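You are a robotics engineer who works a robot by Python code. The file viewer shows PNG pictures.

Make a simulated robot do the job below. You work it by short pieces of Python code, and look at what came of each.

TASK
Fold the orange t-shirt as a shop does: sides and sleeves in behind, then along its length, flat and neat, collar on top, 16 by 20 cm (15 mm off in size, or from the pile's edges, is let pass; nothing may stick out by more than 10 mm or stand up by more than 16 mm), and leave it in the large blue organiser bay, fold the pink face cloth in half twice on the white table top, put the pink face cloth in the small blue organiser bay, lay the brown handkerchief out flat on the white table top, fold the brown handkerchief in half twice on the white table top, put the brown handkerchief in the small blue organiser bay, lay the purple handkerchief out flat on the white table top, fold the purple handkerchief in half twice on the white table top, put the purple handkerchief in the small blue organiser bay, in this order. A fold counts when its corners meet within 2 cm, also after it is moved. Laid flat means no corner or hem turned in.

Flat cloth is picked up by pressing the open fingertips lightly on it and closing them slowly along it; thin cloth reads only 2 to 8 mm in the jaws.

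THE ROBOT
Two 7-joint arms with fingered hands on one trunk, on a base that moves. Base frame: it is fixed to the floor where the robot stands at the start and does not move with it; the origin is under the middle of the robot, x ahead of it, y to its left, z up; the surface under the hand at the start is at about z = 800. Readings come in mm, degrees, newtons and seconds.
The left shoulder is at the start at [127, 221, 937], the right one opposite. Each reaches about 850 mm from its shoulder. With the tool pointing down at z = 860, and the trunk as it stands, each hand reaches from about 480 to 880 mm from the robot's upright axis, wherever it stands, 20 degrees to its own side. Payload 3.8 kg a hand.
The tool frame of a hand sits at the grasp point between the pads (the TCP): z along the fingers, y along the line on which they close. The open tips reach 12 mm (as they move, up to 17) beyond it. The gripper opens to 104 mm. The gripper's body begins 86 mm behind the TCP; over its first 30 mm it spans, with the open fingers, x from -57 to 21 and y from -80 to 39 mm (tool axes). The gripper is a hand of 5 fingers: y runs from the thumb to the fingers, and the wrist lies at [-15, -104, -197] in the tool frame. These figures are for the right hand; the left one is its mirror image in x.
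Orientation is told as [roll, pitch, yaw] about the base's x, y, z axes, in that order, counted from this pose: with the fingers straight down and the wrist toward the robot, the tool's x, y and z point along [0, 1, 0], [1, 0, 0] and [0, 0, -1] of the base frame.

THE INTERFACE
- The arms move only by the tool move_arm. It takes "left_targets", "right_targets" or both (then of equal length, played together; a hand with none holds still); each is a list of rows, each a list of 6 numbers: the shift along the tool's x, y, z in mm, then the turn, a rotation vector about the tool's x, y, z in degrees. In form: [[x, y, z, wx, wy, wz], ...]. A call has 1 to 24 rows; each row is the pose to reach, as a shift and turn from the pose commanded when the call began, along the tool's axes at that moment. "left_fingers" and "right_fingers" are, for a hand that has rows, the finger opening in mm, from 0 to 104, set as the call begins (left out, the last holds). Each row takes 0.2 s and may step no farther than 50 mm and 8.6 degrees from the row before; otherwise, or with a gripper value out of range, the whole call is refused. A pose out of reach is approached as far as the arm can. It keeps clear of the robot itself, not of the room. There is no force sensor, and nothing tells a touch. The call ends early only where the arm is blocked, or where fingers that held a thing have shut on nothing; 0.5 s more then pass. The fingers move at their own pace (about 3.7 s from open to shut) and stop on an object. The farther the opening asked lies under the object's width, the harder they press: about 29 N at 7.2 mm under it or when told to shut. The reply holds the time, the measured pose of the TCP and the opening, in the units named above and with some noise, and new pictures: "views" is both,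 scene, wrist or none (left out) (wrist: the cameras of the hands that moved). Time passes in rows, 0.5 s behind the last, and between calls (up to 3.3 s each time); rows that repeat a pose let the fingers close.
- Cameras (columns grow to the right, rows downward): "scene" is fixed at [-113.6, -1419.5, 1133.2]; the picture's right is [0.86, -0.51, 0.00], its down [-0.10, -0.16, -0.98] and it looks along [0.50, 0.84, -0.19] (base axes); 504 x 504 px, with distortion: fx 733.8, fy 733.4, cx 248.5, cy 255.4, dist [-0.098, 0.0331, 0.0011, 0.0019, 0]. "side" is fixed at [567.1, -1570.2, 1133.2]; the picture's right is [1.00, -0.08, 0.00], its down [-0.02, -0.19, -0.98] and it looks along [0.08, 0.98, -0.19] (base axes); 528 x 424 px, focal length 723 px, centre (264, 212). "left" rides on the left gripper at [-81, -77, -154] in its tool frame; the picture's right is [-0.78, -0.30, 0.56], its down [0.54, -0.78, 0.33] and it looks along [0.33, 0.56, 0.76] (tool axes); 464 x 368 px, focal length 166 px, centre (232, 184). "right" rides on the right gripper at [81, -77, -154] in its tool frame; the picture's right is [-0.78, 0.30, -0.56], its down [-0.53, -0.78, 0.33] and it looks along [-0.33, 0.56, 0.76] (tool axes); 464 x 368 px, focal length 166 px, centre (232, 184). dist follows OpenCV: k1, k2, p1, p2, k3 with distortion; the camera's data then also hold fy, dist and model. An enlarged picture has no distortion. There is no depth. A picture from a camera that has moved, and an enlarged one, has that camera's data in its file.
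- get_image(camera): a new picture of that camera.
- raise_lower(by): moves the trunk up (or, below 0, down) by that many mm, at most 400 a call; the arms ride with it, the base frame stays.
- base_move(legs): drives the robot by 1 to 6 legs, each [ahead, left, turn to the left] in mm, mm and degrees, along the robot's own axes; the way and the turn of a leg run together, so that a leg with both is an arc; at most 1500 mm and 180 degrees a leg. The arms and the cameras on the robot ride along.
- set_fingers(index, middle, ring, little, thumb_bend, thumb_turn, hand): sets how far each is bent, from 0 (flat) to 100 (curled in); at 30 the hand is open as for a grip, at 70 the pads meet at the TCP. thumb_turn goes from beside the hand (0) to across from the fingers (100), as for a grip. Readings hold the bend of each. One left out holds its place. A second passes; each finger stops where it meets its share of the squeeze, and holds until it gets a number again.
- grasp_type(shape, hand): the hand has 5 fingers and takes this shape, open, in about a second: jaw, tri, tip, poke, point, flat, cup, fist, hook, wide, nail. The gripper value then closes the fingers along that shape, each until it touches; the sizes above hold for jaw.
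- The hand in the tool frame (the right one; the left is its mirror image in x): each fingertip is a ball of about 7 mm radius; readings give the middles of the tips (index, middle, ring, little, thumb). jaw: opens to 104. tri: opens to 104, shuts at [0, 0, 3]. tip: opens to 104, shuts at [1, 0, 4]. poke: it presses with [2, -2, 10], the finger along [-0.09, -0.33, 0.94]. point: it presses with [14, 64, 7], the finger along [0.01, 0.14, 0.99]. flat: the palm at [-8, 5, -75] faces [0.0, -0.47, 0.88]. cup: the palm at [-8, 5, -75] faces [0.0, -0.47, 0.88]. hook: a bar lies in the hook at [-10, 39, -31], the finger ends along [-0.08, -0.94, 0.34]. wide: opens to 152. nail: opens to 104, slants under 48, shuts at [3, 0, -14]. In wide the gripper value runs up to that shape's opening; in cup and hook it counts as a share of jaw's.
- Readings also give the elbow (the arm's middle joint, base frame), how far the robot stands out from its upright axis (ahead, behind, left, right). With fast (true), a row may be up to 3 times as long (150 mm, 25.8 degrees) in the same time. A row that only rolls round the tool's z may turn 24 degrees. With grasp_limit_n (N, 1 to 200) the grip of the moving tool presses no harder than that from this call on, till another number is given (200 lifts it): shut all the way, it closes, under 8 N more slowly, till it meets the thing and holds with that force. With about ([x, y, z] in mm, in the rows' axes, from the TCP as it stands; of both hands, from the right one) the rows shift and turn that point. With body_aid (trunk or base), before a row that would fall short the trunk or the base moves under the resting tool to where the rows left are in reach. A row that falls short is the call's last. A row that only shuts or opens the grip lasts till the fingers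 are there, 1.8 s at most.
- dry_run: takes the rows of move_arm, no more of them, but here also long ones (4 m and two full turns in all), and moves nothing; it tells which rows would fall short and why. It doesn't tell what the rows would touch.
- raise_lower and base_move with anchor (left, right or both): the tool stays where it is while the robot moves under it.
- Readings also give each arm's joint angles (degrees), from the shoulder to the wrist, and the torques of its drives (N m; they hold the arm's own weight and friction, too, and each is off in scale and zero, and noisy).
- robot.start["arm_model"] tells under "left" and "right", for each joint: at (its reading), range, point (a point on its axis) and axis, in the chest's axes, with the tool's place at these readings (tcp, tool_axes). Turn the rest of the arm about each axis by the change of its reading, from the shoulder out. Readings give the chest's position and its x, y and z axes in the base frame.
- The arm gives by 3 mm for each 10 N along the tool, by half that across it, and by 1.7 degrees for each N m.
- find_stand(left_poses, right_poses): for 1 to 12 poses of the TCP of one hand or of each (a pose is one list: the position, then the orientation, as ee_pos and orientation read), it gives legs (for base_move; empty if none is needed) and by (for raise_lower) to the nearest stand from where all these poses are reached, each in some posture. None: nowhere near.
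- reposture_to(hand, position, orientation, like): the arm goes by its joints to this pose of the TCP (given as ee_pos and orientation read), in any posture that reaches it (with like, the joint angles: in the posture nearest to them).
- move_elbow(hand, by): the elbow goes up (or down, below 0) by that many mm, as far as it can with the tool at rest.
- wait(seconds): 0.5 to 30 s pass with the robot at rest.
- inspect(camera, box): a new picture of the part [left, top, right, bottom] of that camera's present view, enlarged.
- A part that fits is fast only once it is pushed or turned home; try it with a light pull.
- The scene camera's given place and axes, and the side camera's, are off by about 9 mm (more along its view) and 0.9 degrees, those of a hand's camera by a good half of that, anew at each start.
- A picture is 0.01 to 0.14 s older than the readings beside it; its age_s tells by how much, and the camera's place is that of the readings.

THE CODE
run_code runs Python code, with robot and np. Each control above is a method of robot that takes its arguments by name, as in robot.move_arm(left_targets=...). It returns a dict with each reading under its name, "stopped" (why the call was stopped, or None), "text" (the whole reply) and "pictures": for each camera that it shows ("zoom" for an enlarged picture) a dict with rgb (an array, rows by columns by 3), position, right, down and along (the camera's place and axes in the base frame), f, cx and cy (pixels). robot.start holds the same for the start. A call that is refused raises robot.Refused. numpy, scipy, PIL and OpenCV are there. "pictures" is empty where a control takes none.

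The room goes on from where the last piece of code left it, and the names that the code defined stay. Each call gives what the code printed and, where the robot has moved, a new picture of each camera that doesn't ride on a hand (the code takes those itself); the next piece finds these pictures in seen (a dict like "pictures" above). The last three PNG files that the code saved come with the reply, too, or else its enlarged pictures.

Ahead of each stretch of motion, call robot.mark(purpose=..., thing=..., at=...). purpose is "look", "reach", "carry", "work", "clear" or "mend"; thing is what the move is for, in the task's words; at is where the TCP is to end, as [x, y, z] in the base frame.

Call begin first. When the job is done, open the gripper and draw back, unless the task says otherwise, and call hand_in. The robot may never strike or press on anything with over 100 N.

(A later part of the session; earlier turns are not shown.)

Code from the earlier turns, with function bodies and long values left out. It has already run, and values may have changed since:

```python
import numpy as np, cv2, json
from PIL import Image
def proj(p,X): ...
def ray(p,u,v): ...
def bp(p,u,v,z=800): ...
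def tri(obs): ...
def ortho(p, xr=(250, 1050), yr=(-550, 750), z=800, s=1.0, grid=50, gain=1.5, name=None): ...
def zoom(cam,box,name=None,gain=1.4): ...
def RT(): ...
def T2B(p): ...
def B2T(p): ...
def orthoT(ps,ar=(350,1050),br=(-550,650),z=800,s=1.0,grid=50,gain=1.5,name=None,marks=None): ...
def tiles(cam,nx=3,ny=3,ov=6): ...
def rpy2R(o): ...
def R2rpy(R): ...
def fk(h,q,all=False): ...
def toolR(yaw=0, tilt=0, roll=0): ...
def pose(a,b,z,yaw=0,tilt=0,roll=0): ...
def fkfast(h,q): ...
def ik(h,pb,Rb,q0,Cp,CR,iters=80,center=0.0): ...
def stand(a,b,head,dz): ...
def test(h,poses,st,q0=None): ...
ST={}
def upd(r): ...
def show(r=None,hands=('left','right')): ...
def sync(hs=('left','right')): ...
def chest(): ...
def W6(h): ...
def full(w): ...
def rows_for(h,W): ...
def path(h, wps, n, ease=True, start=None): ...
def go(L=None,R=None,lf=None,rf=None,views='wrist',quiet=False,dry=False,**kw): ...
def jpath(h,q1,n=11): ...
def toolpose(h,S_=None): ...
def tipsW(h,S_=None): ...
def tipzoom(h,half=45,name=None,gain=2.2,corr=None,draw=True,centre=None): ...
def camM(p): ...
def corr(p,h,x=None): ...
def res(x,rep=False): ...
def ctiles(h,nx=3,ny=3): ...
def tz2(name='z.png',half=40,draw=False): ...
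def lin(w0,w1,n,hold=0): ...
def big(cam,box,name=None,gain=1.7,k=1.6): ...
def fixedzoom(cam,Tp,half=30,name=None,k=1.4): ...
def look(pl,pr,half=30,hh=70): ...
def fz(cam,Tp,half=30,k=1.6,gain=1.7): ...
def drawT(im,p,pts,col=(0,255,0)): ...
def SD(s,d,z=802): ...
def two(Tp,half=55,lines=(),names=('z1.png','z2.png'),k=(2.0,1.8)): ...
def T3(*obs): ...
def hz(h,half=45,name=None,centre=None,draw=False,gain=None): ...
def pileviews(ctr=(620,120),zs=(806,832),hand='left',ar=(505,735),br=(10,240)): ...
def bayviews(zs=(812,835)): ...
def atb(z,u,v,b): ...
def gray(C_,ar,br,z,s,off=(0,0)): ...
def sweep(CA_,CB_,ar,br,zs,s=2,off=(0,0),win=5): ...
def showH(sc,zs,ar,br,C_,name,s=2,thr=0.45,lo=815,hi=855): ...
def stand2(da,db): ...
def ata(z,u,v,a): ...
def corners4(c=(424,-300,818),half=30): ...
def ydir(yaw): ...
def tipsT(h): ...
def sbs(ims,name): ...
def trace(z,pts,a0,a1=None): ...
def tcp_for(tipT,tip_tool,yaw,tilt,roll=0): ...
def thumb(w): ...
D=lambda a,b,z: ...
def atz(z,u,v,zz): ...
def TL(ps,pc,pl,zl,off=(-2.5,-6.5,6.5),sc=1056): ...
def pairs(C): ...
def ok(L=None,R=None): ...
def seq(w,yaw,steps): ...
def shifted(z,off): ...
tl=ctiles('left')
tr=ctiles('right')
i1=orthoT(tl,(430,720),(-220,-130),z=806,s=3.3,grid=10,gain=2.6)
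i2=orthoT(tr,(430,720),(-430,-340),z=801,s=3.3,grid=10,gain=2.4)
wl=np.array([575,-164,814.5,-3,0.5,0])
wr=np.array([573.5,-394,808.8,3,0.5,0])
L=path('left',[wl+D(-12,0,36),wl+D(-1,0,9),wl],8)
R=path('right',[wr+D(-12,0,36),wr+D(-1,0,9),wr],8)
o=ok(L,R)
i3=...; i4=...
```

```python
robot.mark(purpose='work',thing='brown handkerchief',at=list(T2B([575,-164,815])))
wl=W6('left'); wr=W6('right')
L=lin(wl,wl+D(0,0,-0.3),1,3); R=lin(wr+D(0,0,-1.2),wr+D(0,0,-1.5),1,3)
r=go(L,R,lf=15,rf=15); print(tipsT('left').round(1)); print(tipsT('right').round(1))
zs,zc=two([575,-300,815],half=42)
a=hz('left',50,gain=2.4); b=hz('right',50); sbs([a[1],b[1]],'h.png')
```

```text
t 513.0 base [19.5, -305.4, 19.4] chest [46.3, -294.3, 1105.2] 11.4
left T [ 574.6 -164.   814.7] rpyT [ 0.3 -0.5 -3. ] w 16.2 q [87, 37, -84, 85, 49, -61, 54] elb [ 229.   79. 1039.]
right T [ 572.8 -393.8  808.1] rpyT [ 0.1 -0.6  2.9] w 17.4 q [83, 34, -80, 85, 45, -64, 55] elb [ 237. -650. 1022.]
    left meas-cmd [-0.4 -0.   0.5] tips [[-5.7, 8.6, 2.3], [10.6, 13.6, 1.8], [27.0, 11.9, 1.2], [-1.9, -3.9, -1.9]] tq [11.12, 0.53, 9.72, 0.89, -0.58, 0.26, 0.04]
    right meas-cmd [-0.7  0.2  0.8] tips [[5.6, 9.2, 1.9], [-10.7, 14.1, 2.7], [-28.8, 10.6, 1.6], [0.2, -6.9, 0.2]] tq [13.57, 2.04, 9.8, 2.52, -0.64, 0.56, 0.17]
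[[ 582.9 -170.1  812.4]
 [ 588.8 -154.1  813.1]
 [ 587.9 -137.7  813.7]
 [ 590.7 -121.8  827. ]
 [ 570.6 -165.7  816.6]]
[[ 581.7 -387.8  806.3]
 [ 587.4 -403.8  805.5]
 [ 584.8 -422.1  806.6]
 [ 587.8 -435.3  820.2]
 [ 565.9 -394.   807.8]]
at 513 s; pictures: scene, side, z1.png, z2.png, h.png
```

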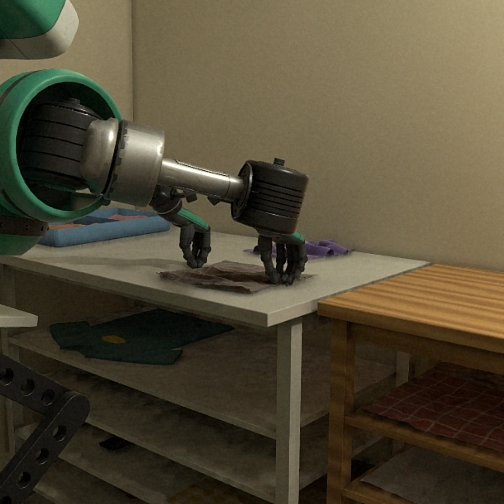

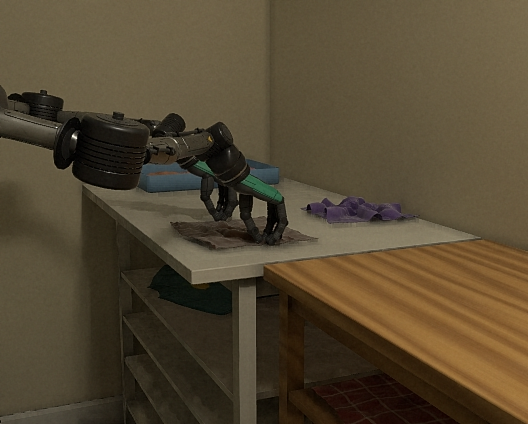

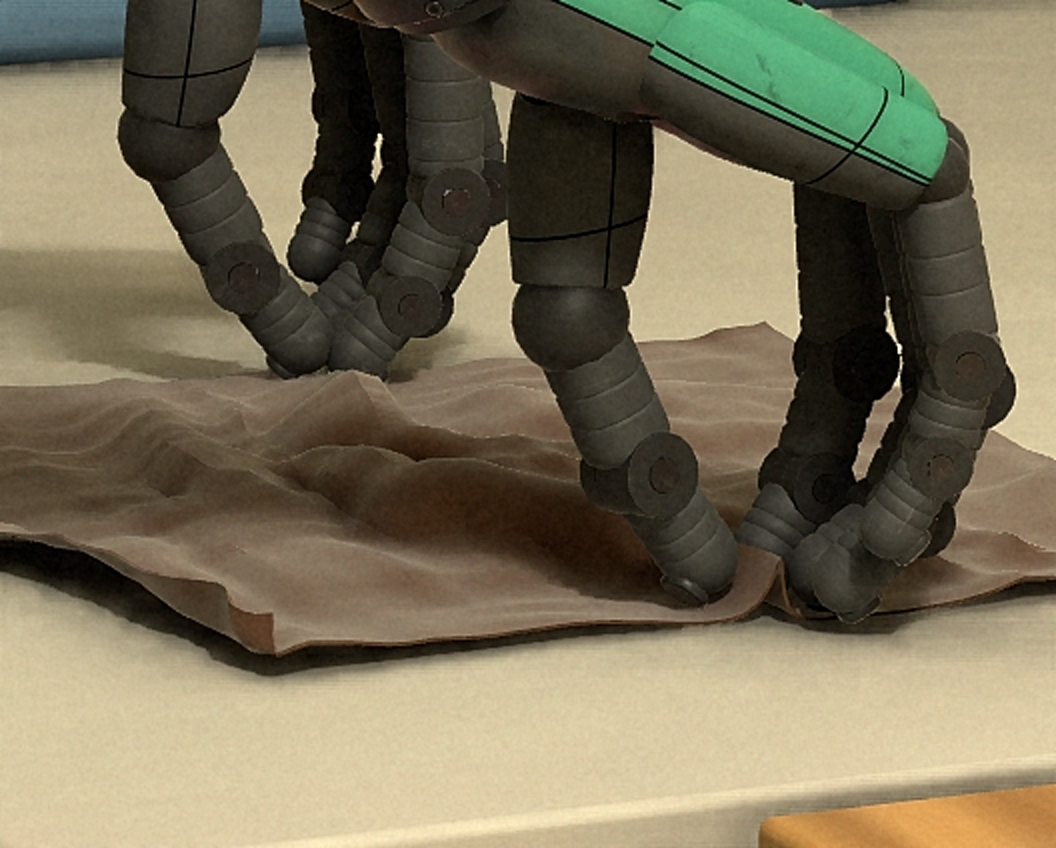

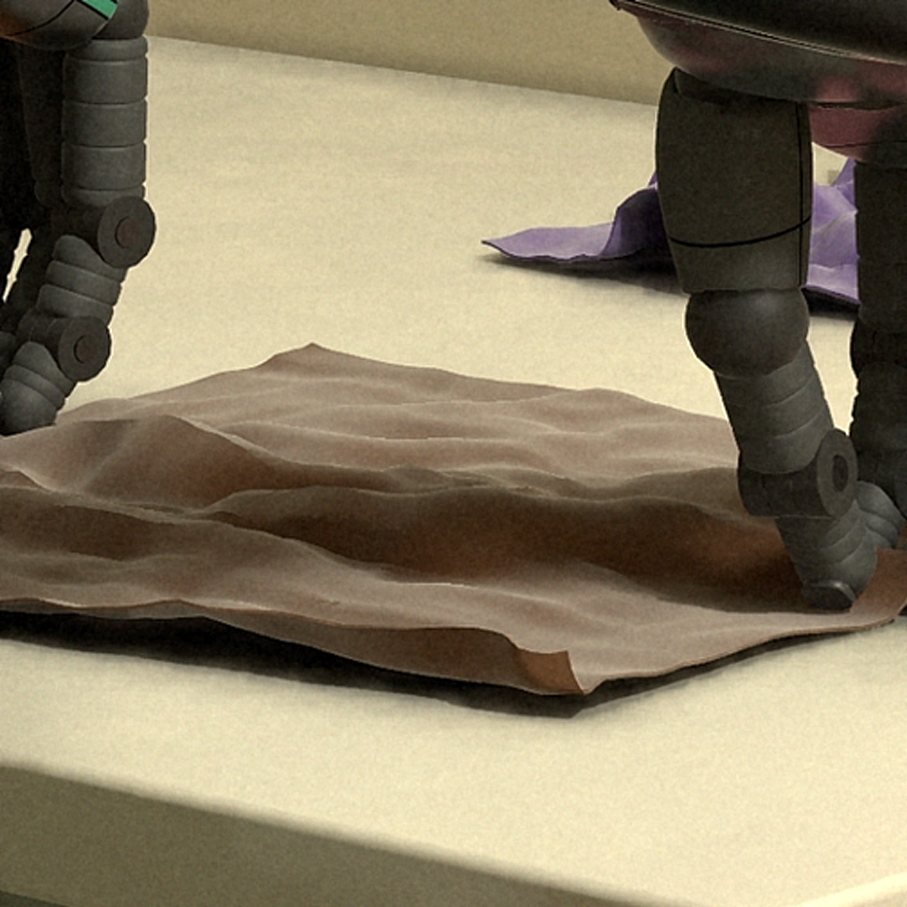

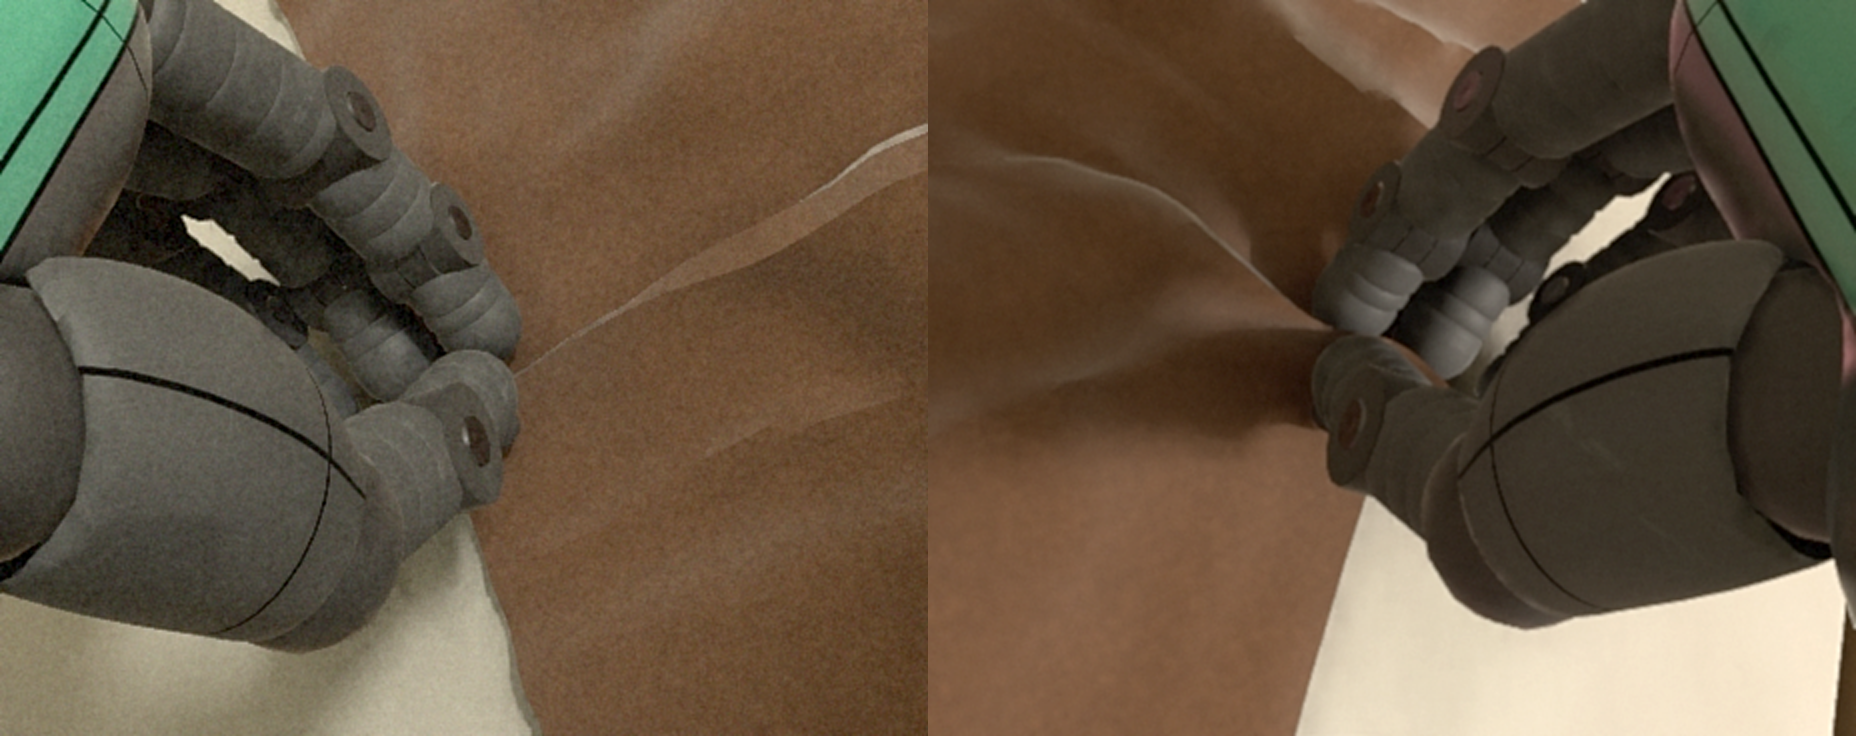

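```python
tl=ctiles('left'); tr=ctiles('right')
i1=orthoT(tl,(430,720),(-430,-120),z=806,s=3,grid=20,gain=2.4); i2=orthoT(tr,(430,720),(-430,-120),z=801,s=3,grid=20,gain=2.2); sbs([i1,i2],'o.png')
zs,zc=two([575,-280,805],half=64)
```

```text
at 513 s; pictures: o.png, z1.png, z2.png
```

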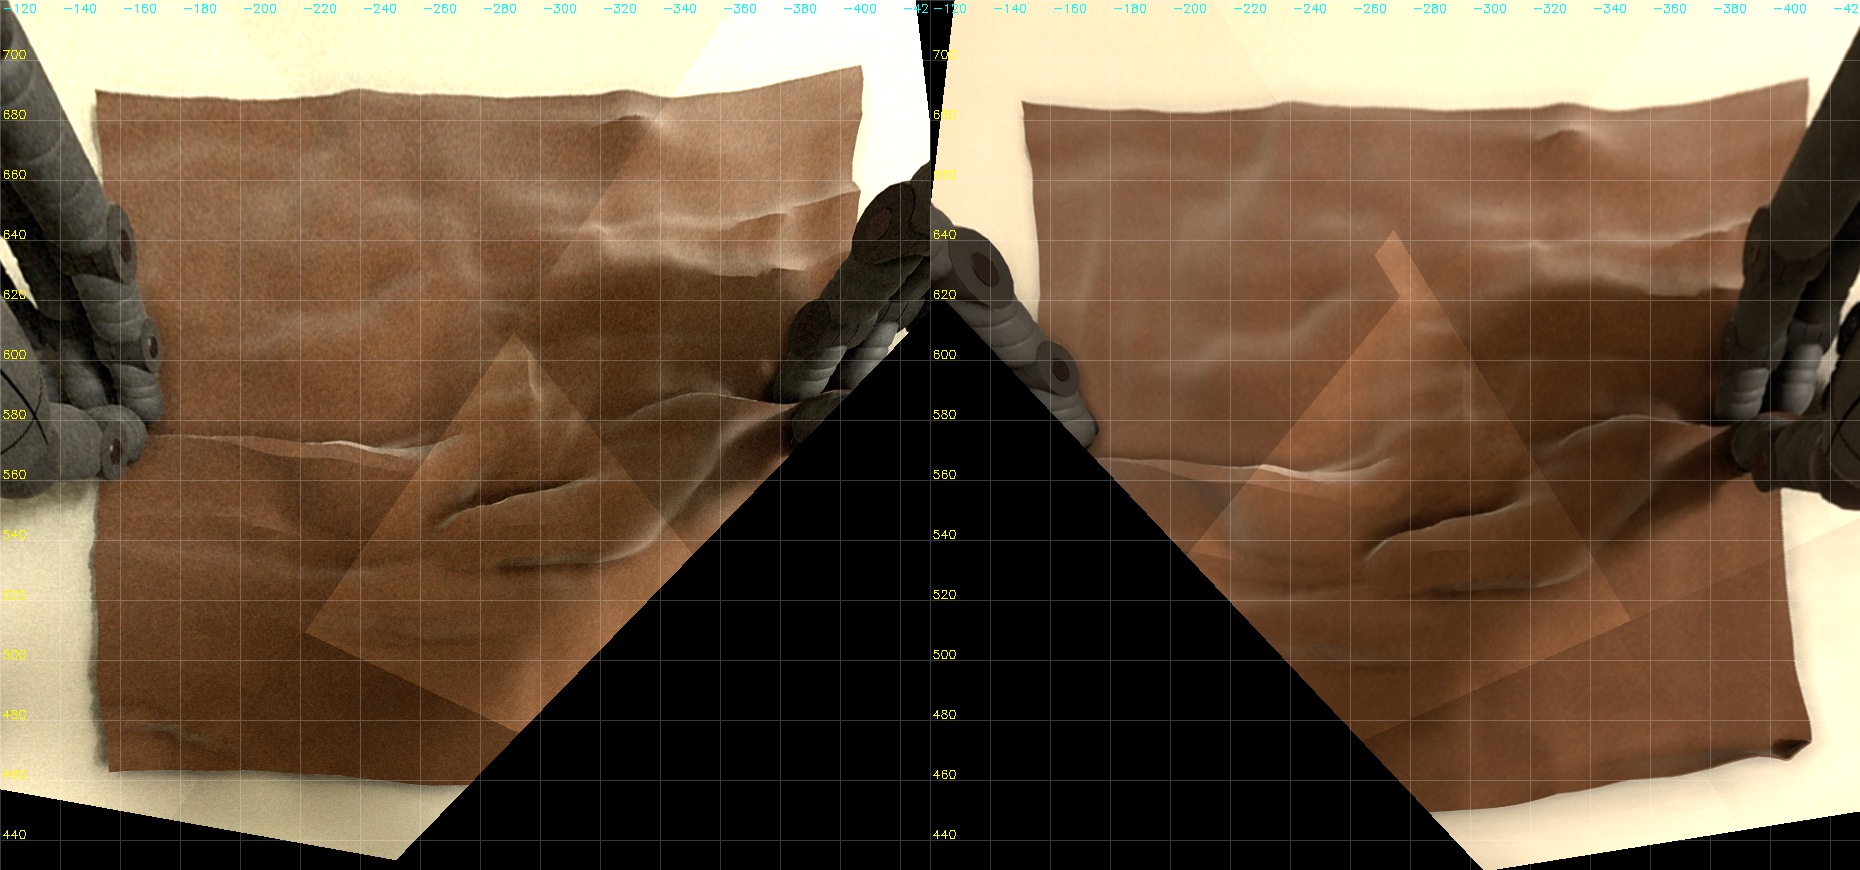

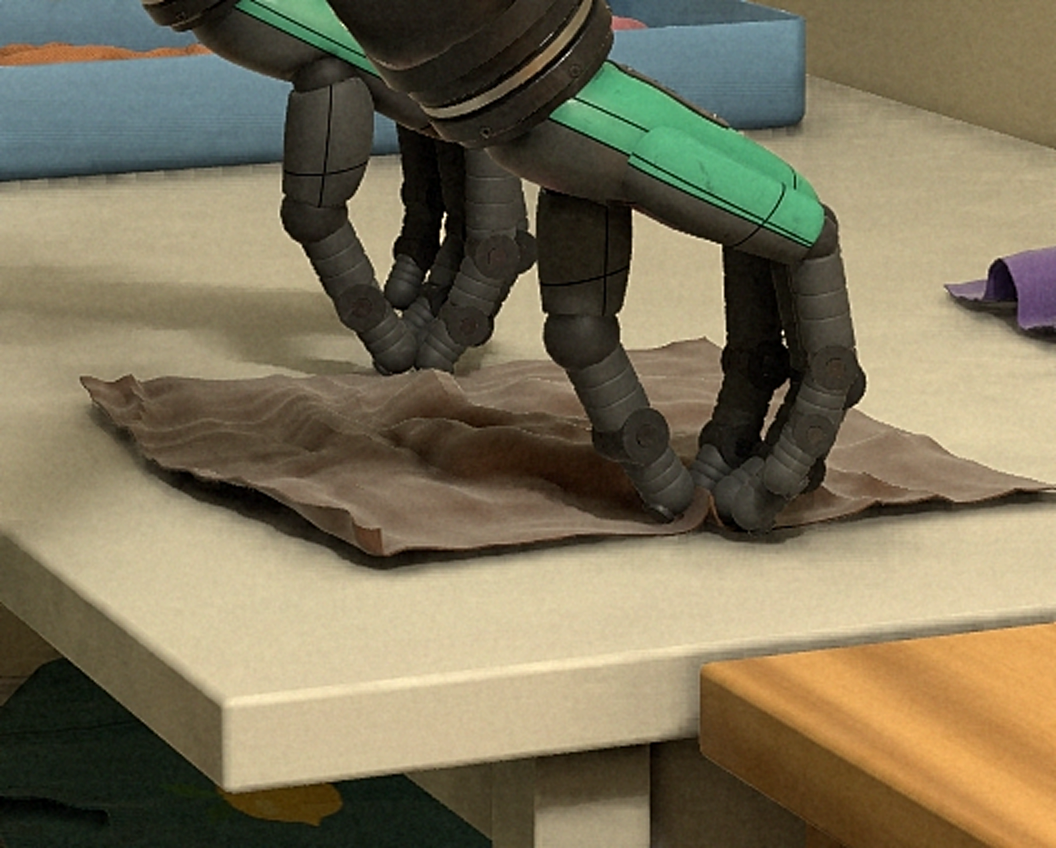

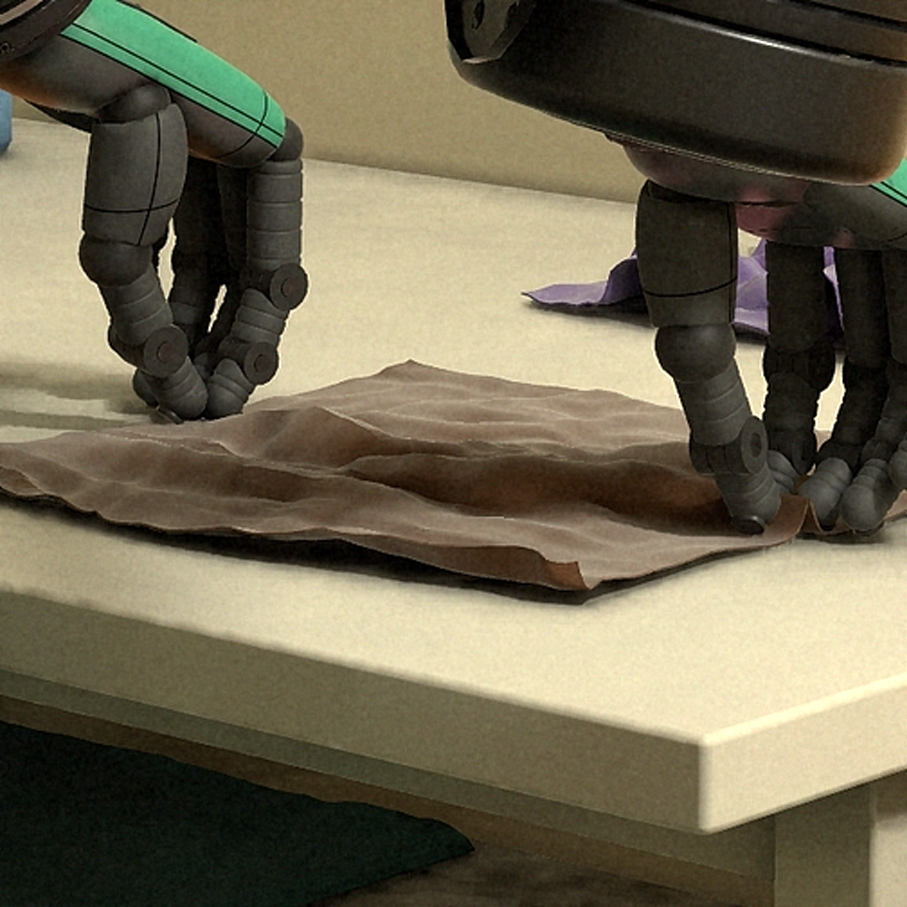

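```python
robot.mark(purpose='mend',thing='brown handkerchief',at=list(T2B([577,-165,826])))
wl=W6('left'); wr=W6('right')
L=[wl+D(0,0,4),wl+D(1,0,9),wl+D(1.5,-0.5,12),wl+D(2,-1,12),wl+D(2,-1,12)]
R=[wr+D(0,0,3),wr+D(1.5,0,7),wr+D(3,0,10),wr+D(5,0,10),wr+D(6,0,10)]
r=go(L,R,lf=34,rf=30)
zs,zc=two([575,-300,815],half=42)
tl=ctiles('left'); tr=ctiles('right')
i1=orthoT(tl,(440,710),(-260,-130),z=806,s=3.5,grid=10,gain=2.4); i2=orthoT(tr,(440,710),(-430,-300),z=801,s=3.5,grid=10,gain=2.2); sbs([i1,i2],'o.png')
```

```text
t 514.8 base [19.5, -305.4, 19.4] chest [46.3, -294.3, 1105.2] 11.4
left T [ 576.7 -164.3  826.6] rpyT [ 0.2 -0.5 -3. ] w 32.3 q [88, 36, -84, 85, 50, -62, 53] elb [ 231.   80. 1043.]
right T [ 579.1 -393.8  817.9] rpyT [ 0.1 -0.6  2.9] w 30.7 q [84, 33, -80, 84, 46, -65, 54] elb [ 241. -647. 1026.]
    left meas-cmd [-0.3  0.7  0.4] tips [[-5.4, 23.9, 4.7], [10.5, 24.1, 4.1], [26.6, 25.0, 0.2], [0.8, -24.6, 3.1]] tq [11.17, 0.02, 9.97, 0.51, -0.82, 0.32, 0.02]
    right meas-cmd [-0.4  0.2  0.6] tips [[5.5, 21.6, 4.2], [-10.8, 21.5, 3.8], [-28.8, 21.7, -0.4], [0.0, -22.4, 3.0]] tq [14.05, 1.35, 9.75, 2.36, -0.64, 0.62, 0.07]
at 515 s; pictures: scene, side, z1.png, z2.png, o.png
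```

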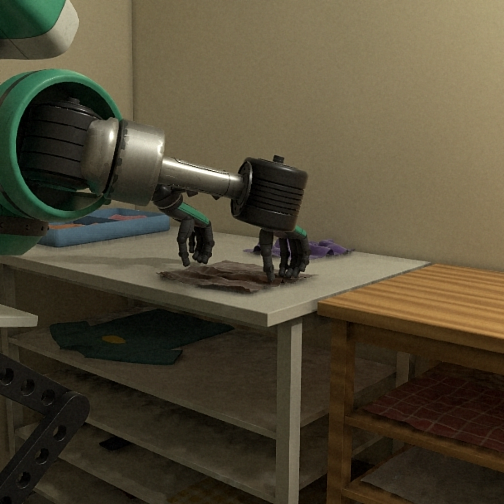

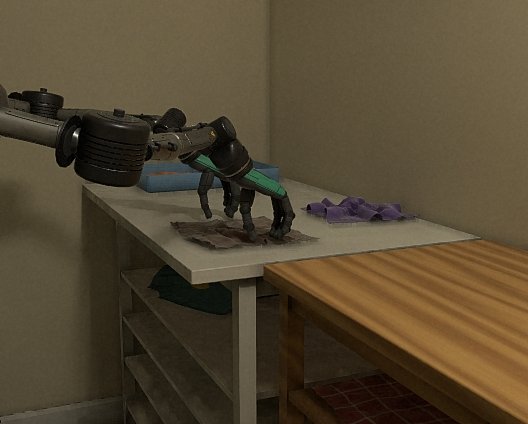

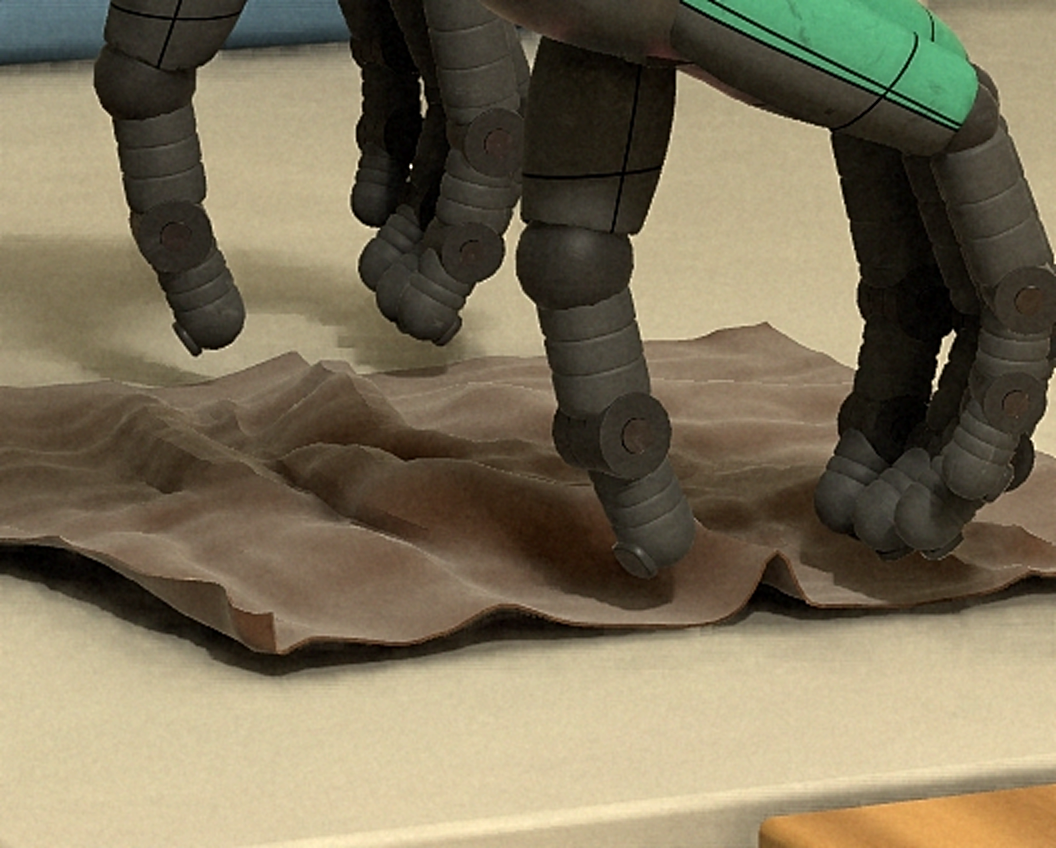

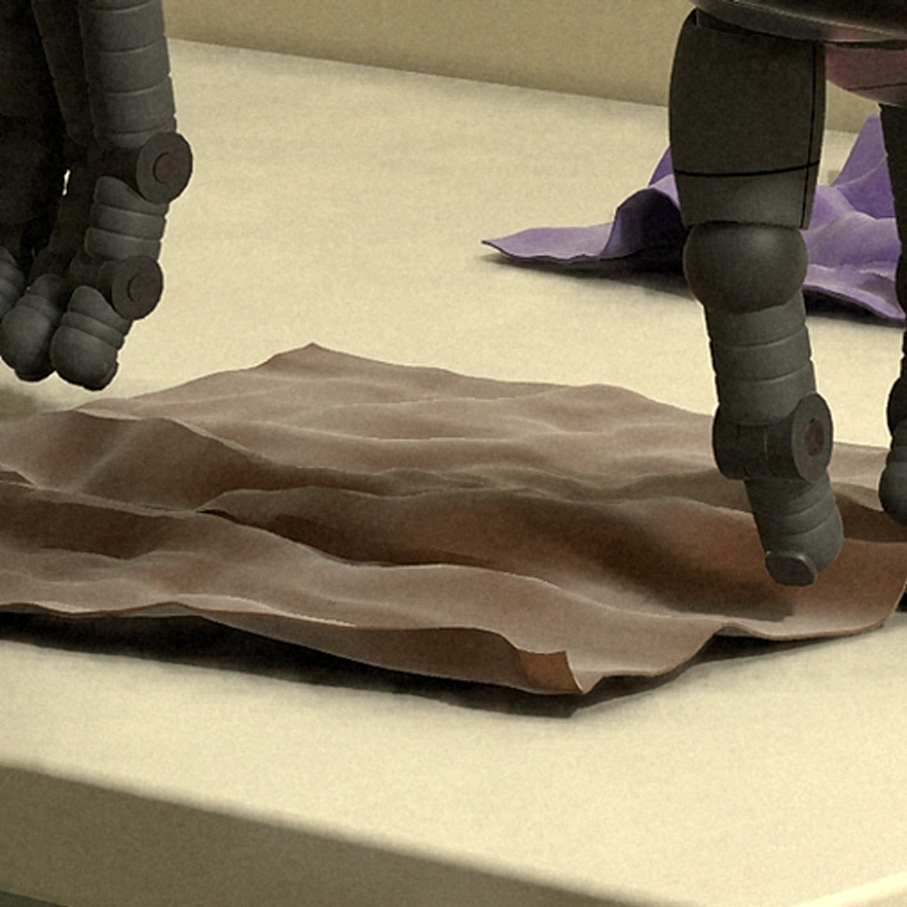

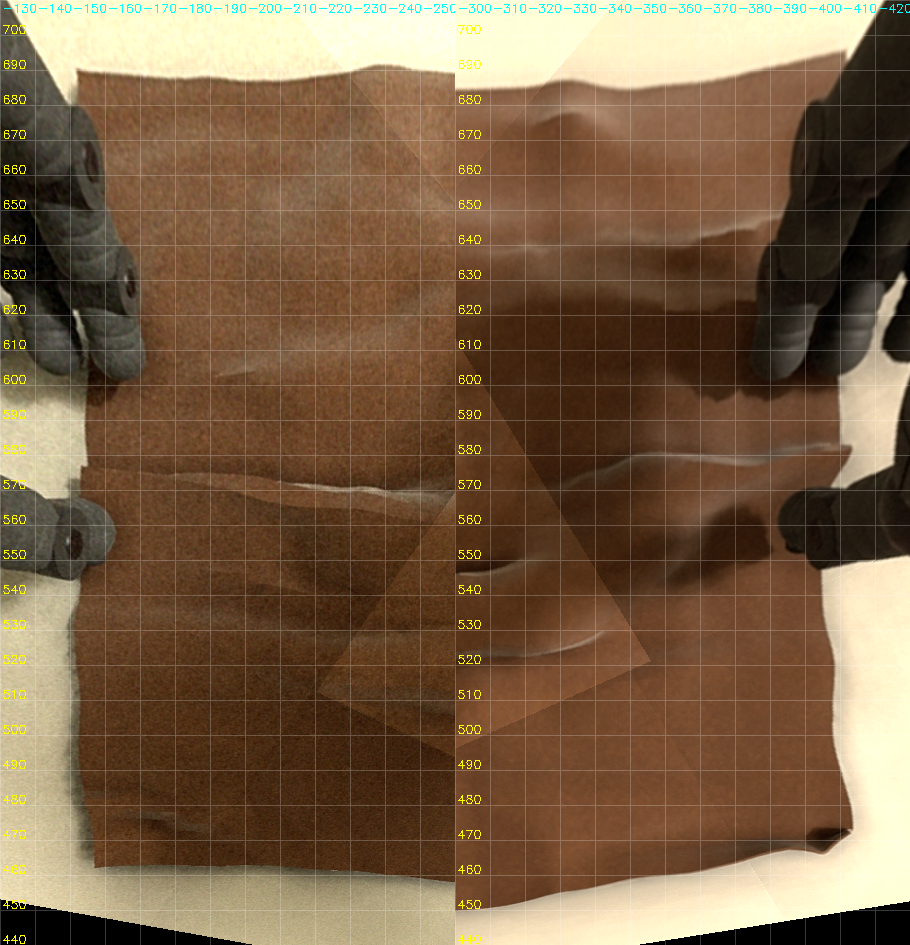

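```python
wl=np.array([576,-165,815.2,-3,0.5,0]); wr=np.array([580,-394,808.2,3,0.5,0])
r=go(lin(W6('left'),wl,2),lin(W6('right'),wr+D(0,0,3),2),rf=38,quiet=True)
r=go([wl]*4,lin(W6('right'),wr,1,3),lf=58); print(tipsT('left').round(1)); print(tipsT('right').round(1))
zs,zc=two([575,-300,815],half=42)
tl=ctiles('left'); tr=ctiles('right')
i1=orthoT(tl,(440,710),(-260,-130),z=806,s=3.5,grid=10,gain=2.4); i2=orthoT(tr,(440,710),(-430,-300),z=801,s=3.5,grid=10,gain=2.2); sbs([i1,i2],'o.png')
```

```text
t 516.8 base [19.5, -305.4, 19.4] chest [46.0, -294.5, 1105.2] 11.4
left T [ 575.6 -165.2  816.2] rpyT [ 0.3 -0.5 -3. ] w 47.0 q [87, 36, -84, 85, 49, -62, 54] elb [ 230.   78. 1039.]
right T [ 579.8 -394.   809.5] rpyT [ 0.1 -0.6  2.9] w 38.7 q [84, 33, -80, 83, 46, -64, 54] elb [ 240. -645. 1022.]
    left meas-cmd [-0.4 -0.2  1. ] tips [[-6.3, 30.1, 4.2], [10.6, 32.8, 2.8], [27.1, 32.3, -0.1], [-0.6, -24.7, 1.7]] tq [10.67, 0.11, 9.5, 0.62, -0.68, 0.33, -0.03]
    right meas-cmd [-0.2 -0.   1.3] tips [[5.7, 26.9, 4.1], [-9.9, 26.4, 3.9], [-27.9, 25.9, -0.3], [-0.6, -26.7, 3.2]] tq [13.46, 2.07, 9.34, 2.63, -0.45, 0.53, 0.07]
[[ 605.3 -173.   812.2]
 [ 608.9 -156.3  813.7]
 [ 609.2 -139.8  816.7]
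 [ 611.3 -125.7  829.3]
 [ 550.9 -164.5  814.3]]
[[ 606.4 -387.   805.7]
 [ 606.7 -402.6  805.9]
 [ 607.1 -420.6  810. ]
 [ 609.6 -435.1  821.1]
 [ 553.2 -396.   806. ]]
at 518 s; pictures: scene, side, z1.png, z2.png, o.png
```

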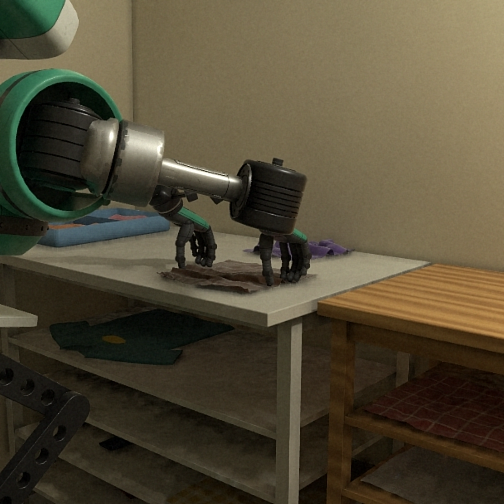

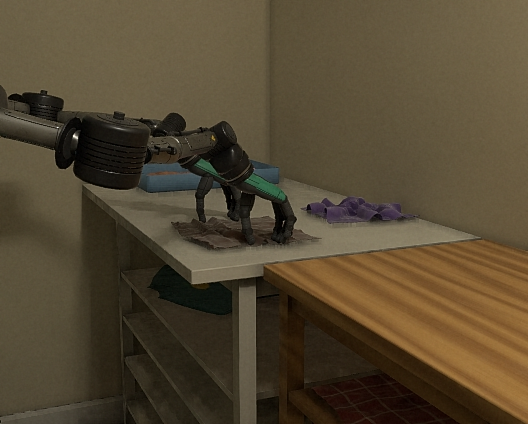

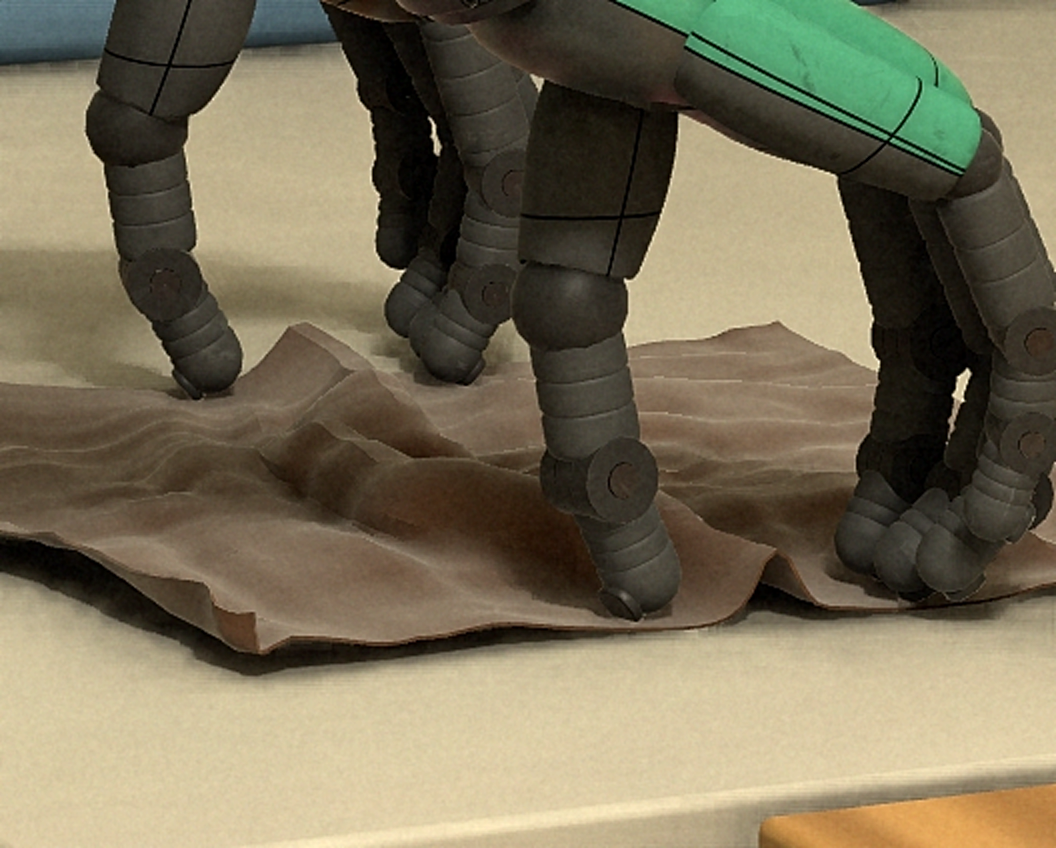

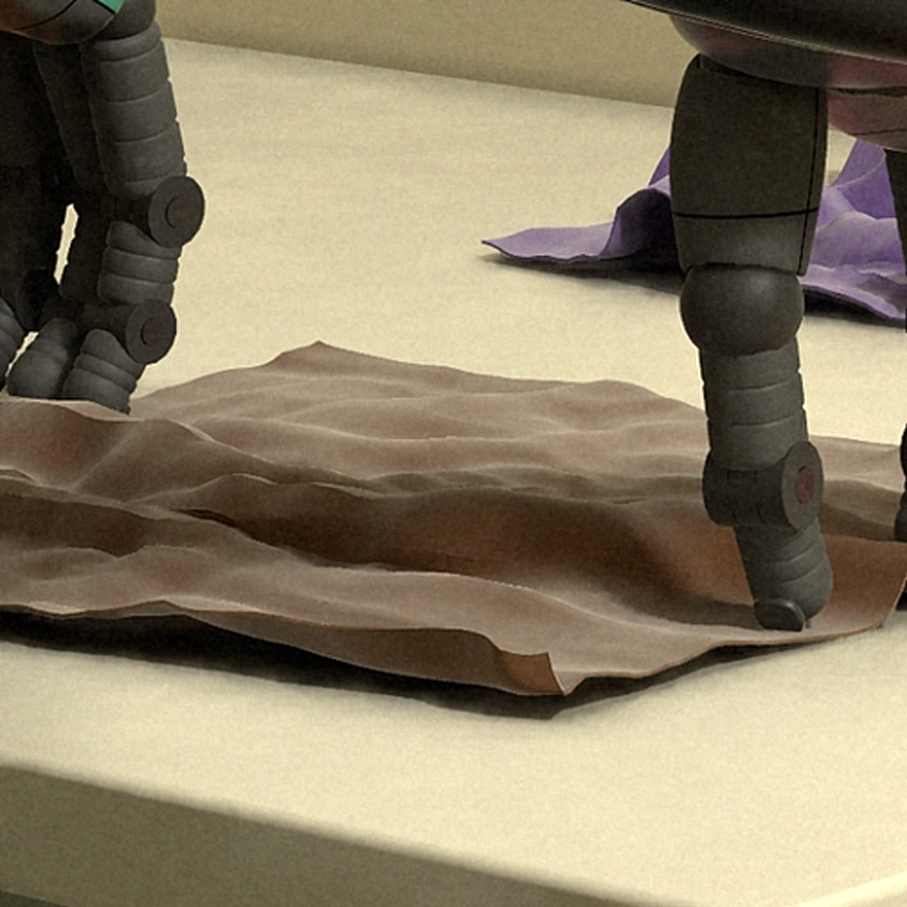

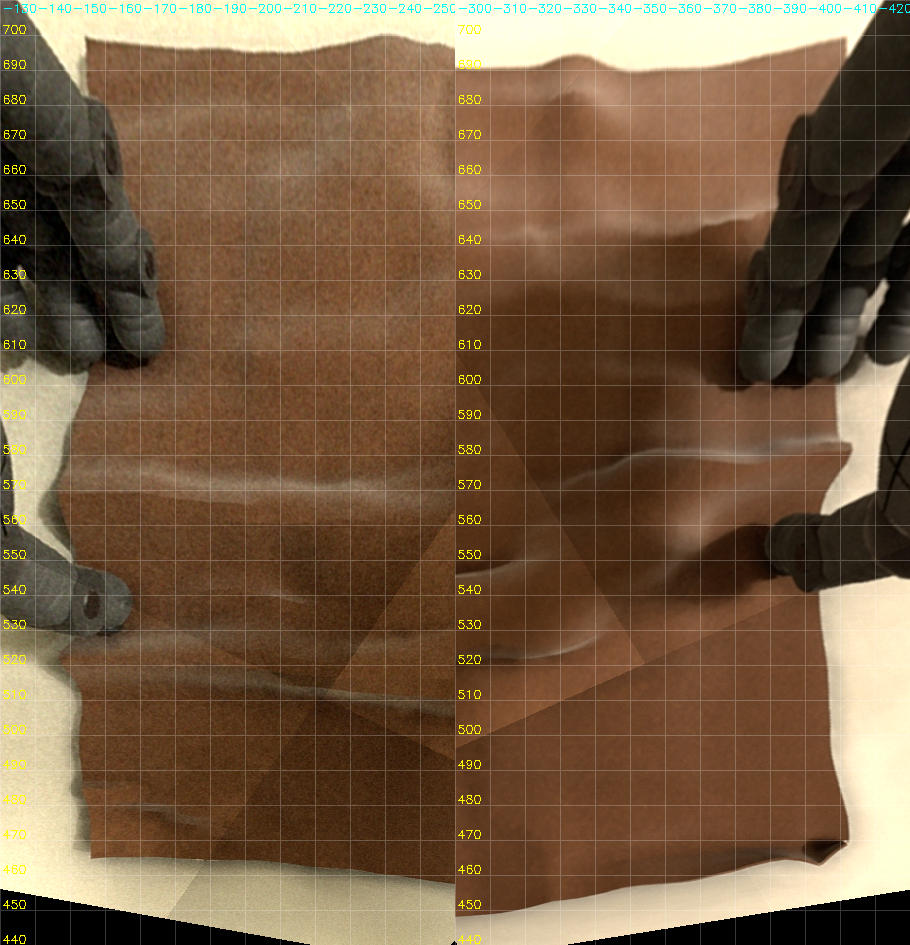

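```python
r=robot.get_image(camera='left'); print([k for k in r.keys()][:12]); 
if 'left_fingertips' in r: upd(r)
print(ST['left_width'],tipsT('left').round(1))
z3,i3=fz('side',[560,-165,812],half=22,k=1.8,gain=2.2); z4,i4=fz('scene',[560,-165,812],half=30,k=1.6,gain=2.2); Image.fromarray(i3).save('z1.png'); Image.fromarray(i4).save('z2.png')
a=hz('left',70,gain=2.4,name='h.png')
```

```text
['stopped', 'text', 'taken', 'pictures']
47.0 [[ 605.3 -173.   812.2]
 [ 608.9 -156.3  813.7]
 [ 609.2 -139.8  816.7]
 [ 611.3 -125.7  829.3]
 [ 550.9 -164.5  814.3]]
at 518 s; pictures: z1.png, z2.png, h.png
```

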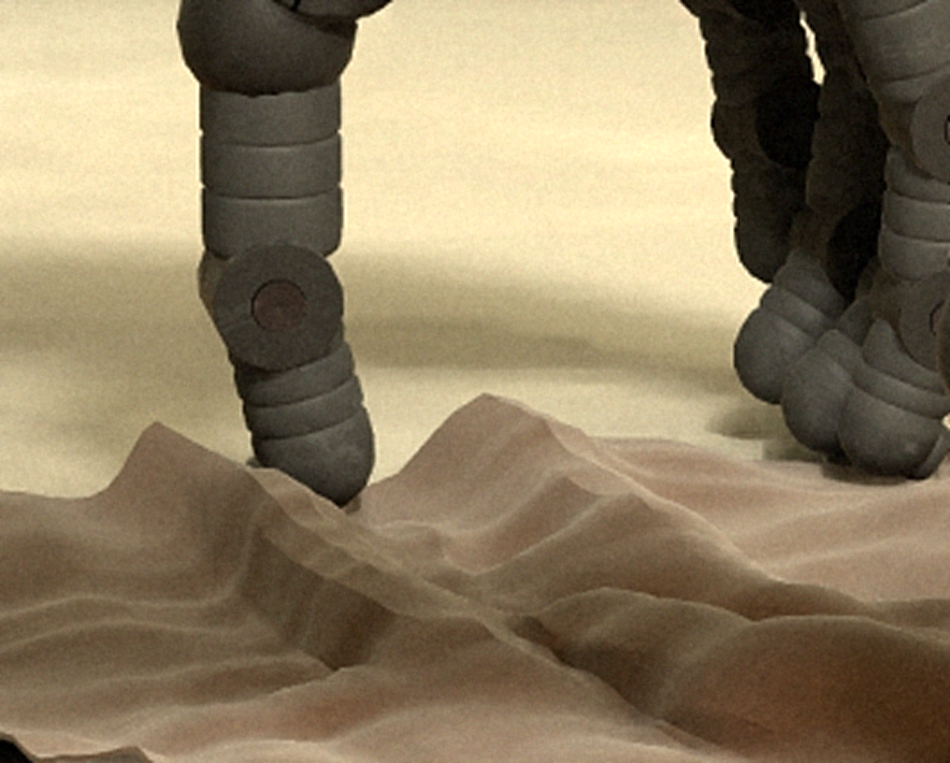

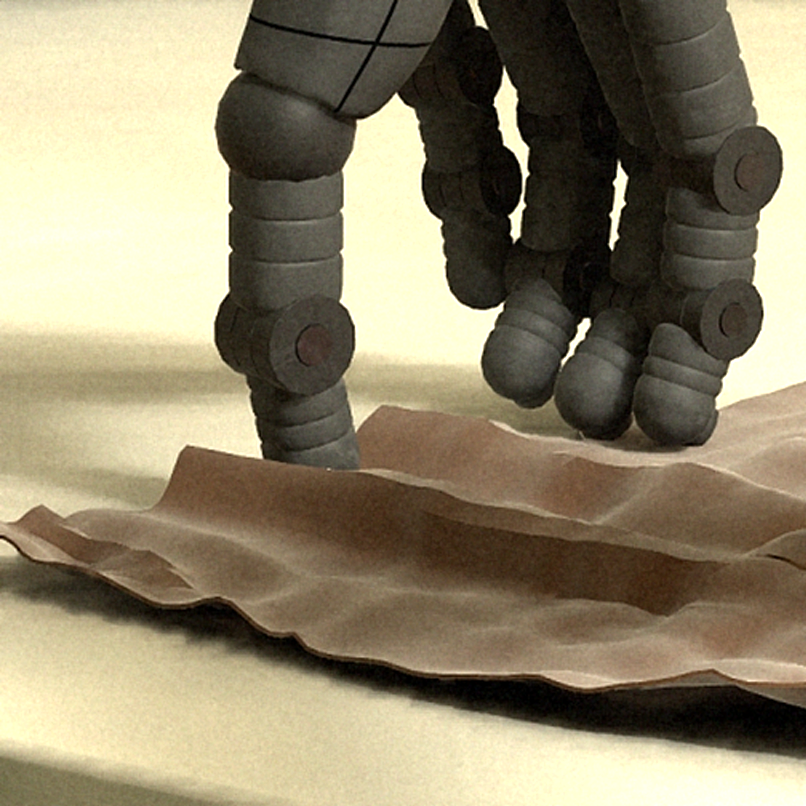

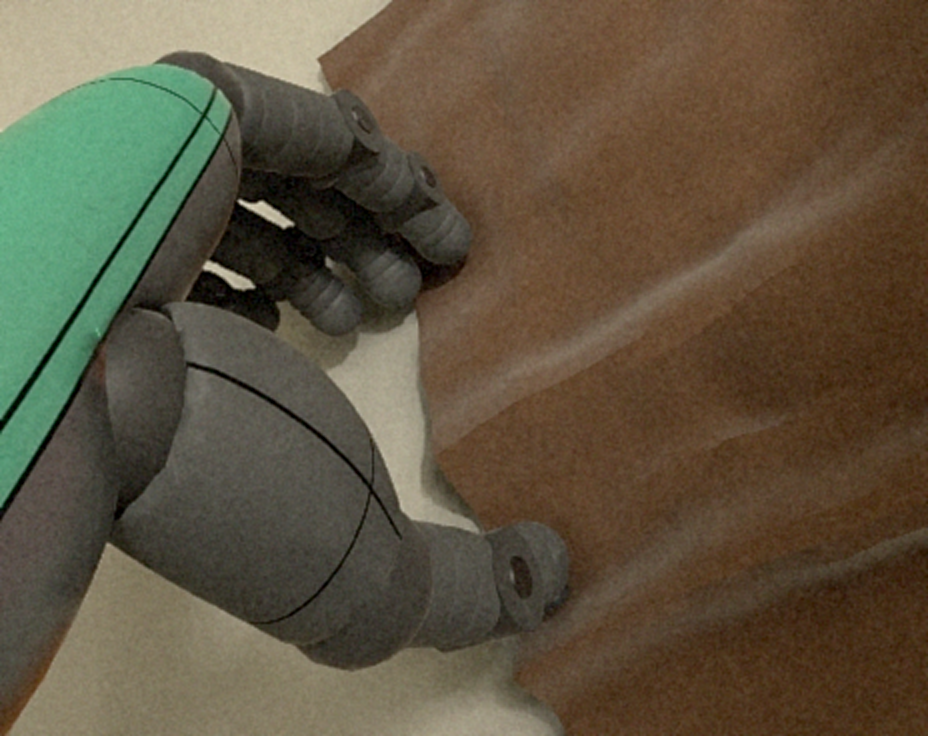

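```python
robot.mark(purpose='work',thing='brown handkerchief',at=list(T2B([576,-165,815])))
wl=W6('left'); wr=W6('right')
r=go([wl]*8,[wr]*8,lf=0,rf=0,grasp_limit_n=7); print(tipsT('left').round(1)); print(tipsT('right').round(1))
zs,zc=two([575,-300,815],half=42)
a=hz('left',50,gain=2.4); b=hz('right',50); sbs([a[1],b[1]],'h.png')
```

```text
t 521.9 base [19.5, -305.4, 19.4] chest [45.7, -294.5, 1105.3] 11.4
left T [ 575.5 -165.4  817.3] rpyT [ 0.2 -0.5 -3.1] w 0.0 q [87, 36, -84, 85, 49, -62, 53] elb [ 230.   78. 1039.]
right T [ 579.6 -393.8  810.7] rpyT [ 0.1 -0.7  2.9] w 0.0 q [84, 33, -80, 83, 45, -64, 54] elb [ 240. -645. 1022.]
    left meas-cmd [-0.5 -0.4  2.1] tips [[-6.5, 3.6, 3.9], [12.2, 2.6, 5.6], [28.1, -0.5, 1.1], [0.6, -11.8, 4.2]] tq [10.09, 0.66, 8.54, 0.45, -0.65, 0.14, -0.02]
    right meas-cmd [-0.4  0.2  2.5] tips [[6.0, 2.7, 3.9], [-9.6, 1.2, 5.0], [-27.8, -1.0, 1.0], [0.0, -8.7, 4.4]] tq [12.65, 2.17, 8.11, 1.75, -0.29, 0.15, 0.03]
[[ 578.8 -172.1  813.4]
 [ 578.8 -153.3  811.8]
 [ 576.5 -137.3  816.3]
 [ 579.4 -122.5  830.6]
 [ 563.8 -164.1  813. ]]
[[ 582.  -387.7  806.8]
 [ 581.3 -403.4  805.7]
 [ 580.  -421.7  809.6]
 [ 582.2 -436.   823. ]
 [ 570.9 -394.3  806.2]]
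at 522 s; pictures: scene, side, z1.png, z2.png, h.png
```

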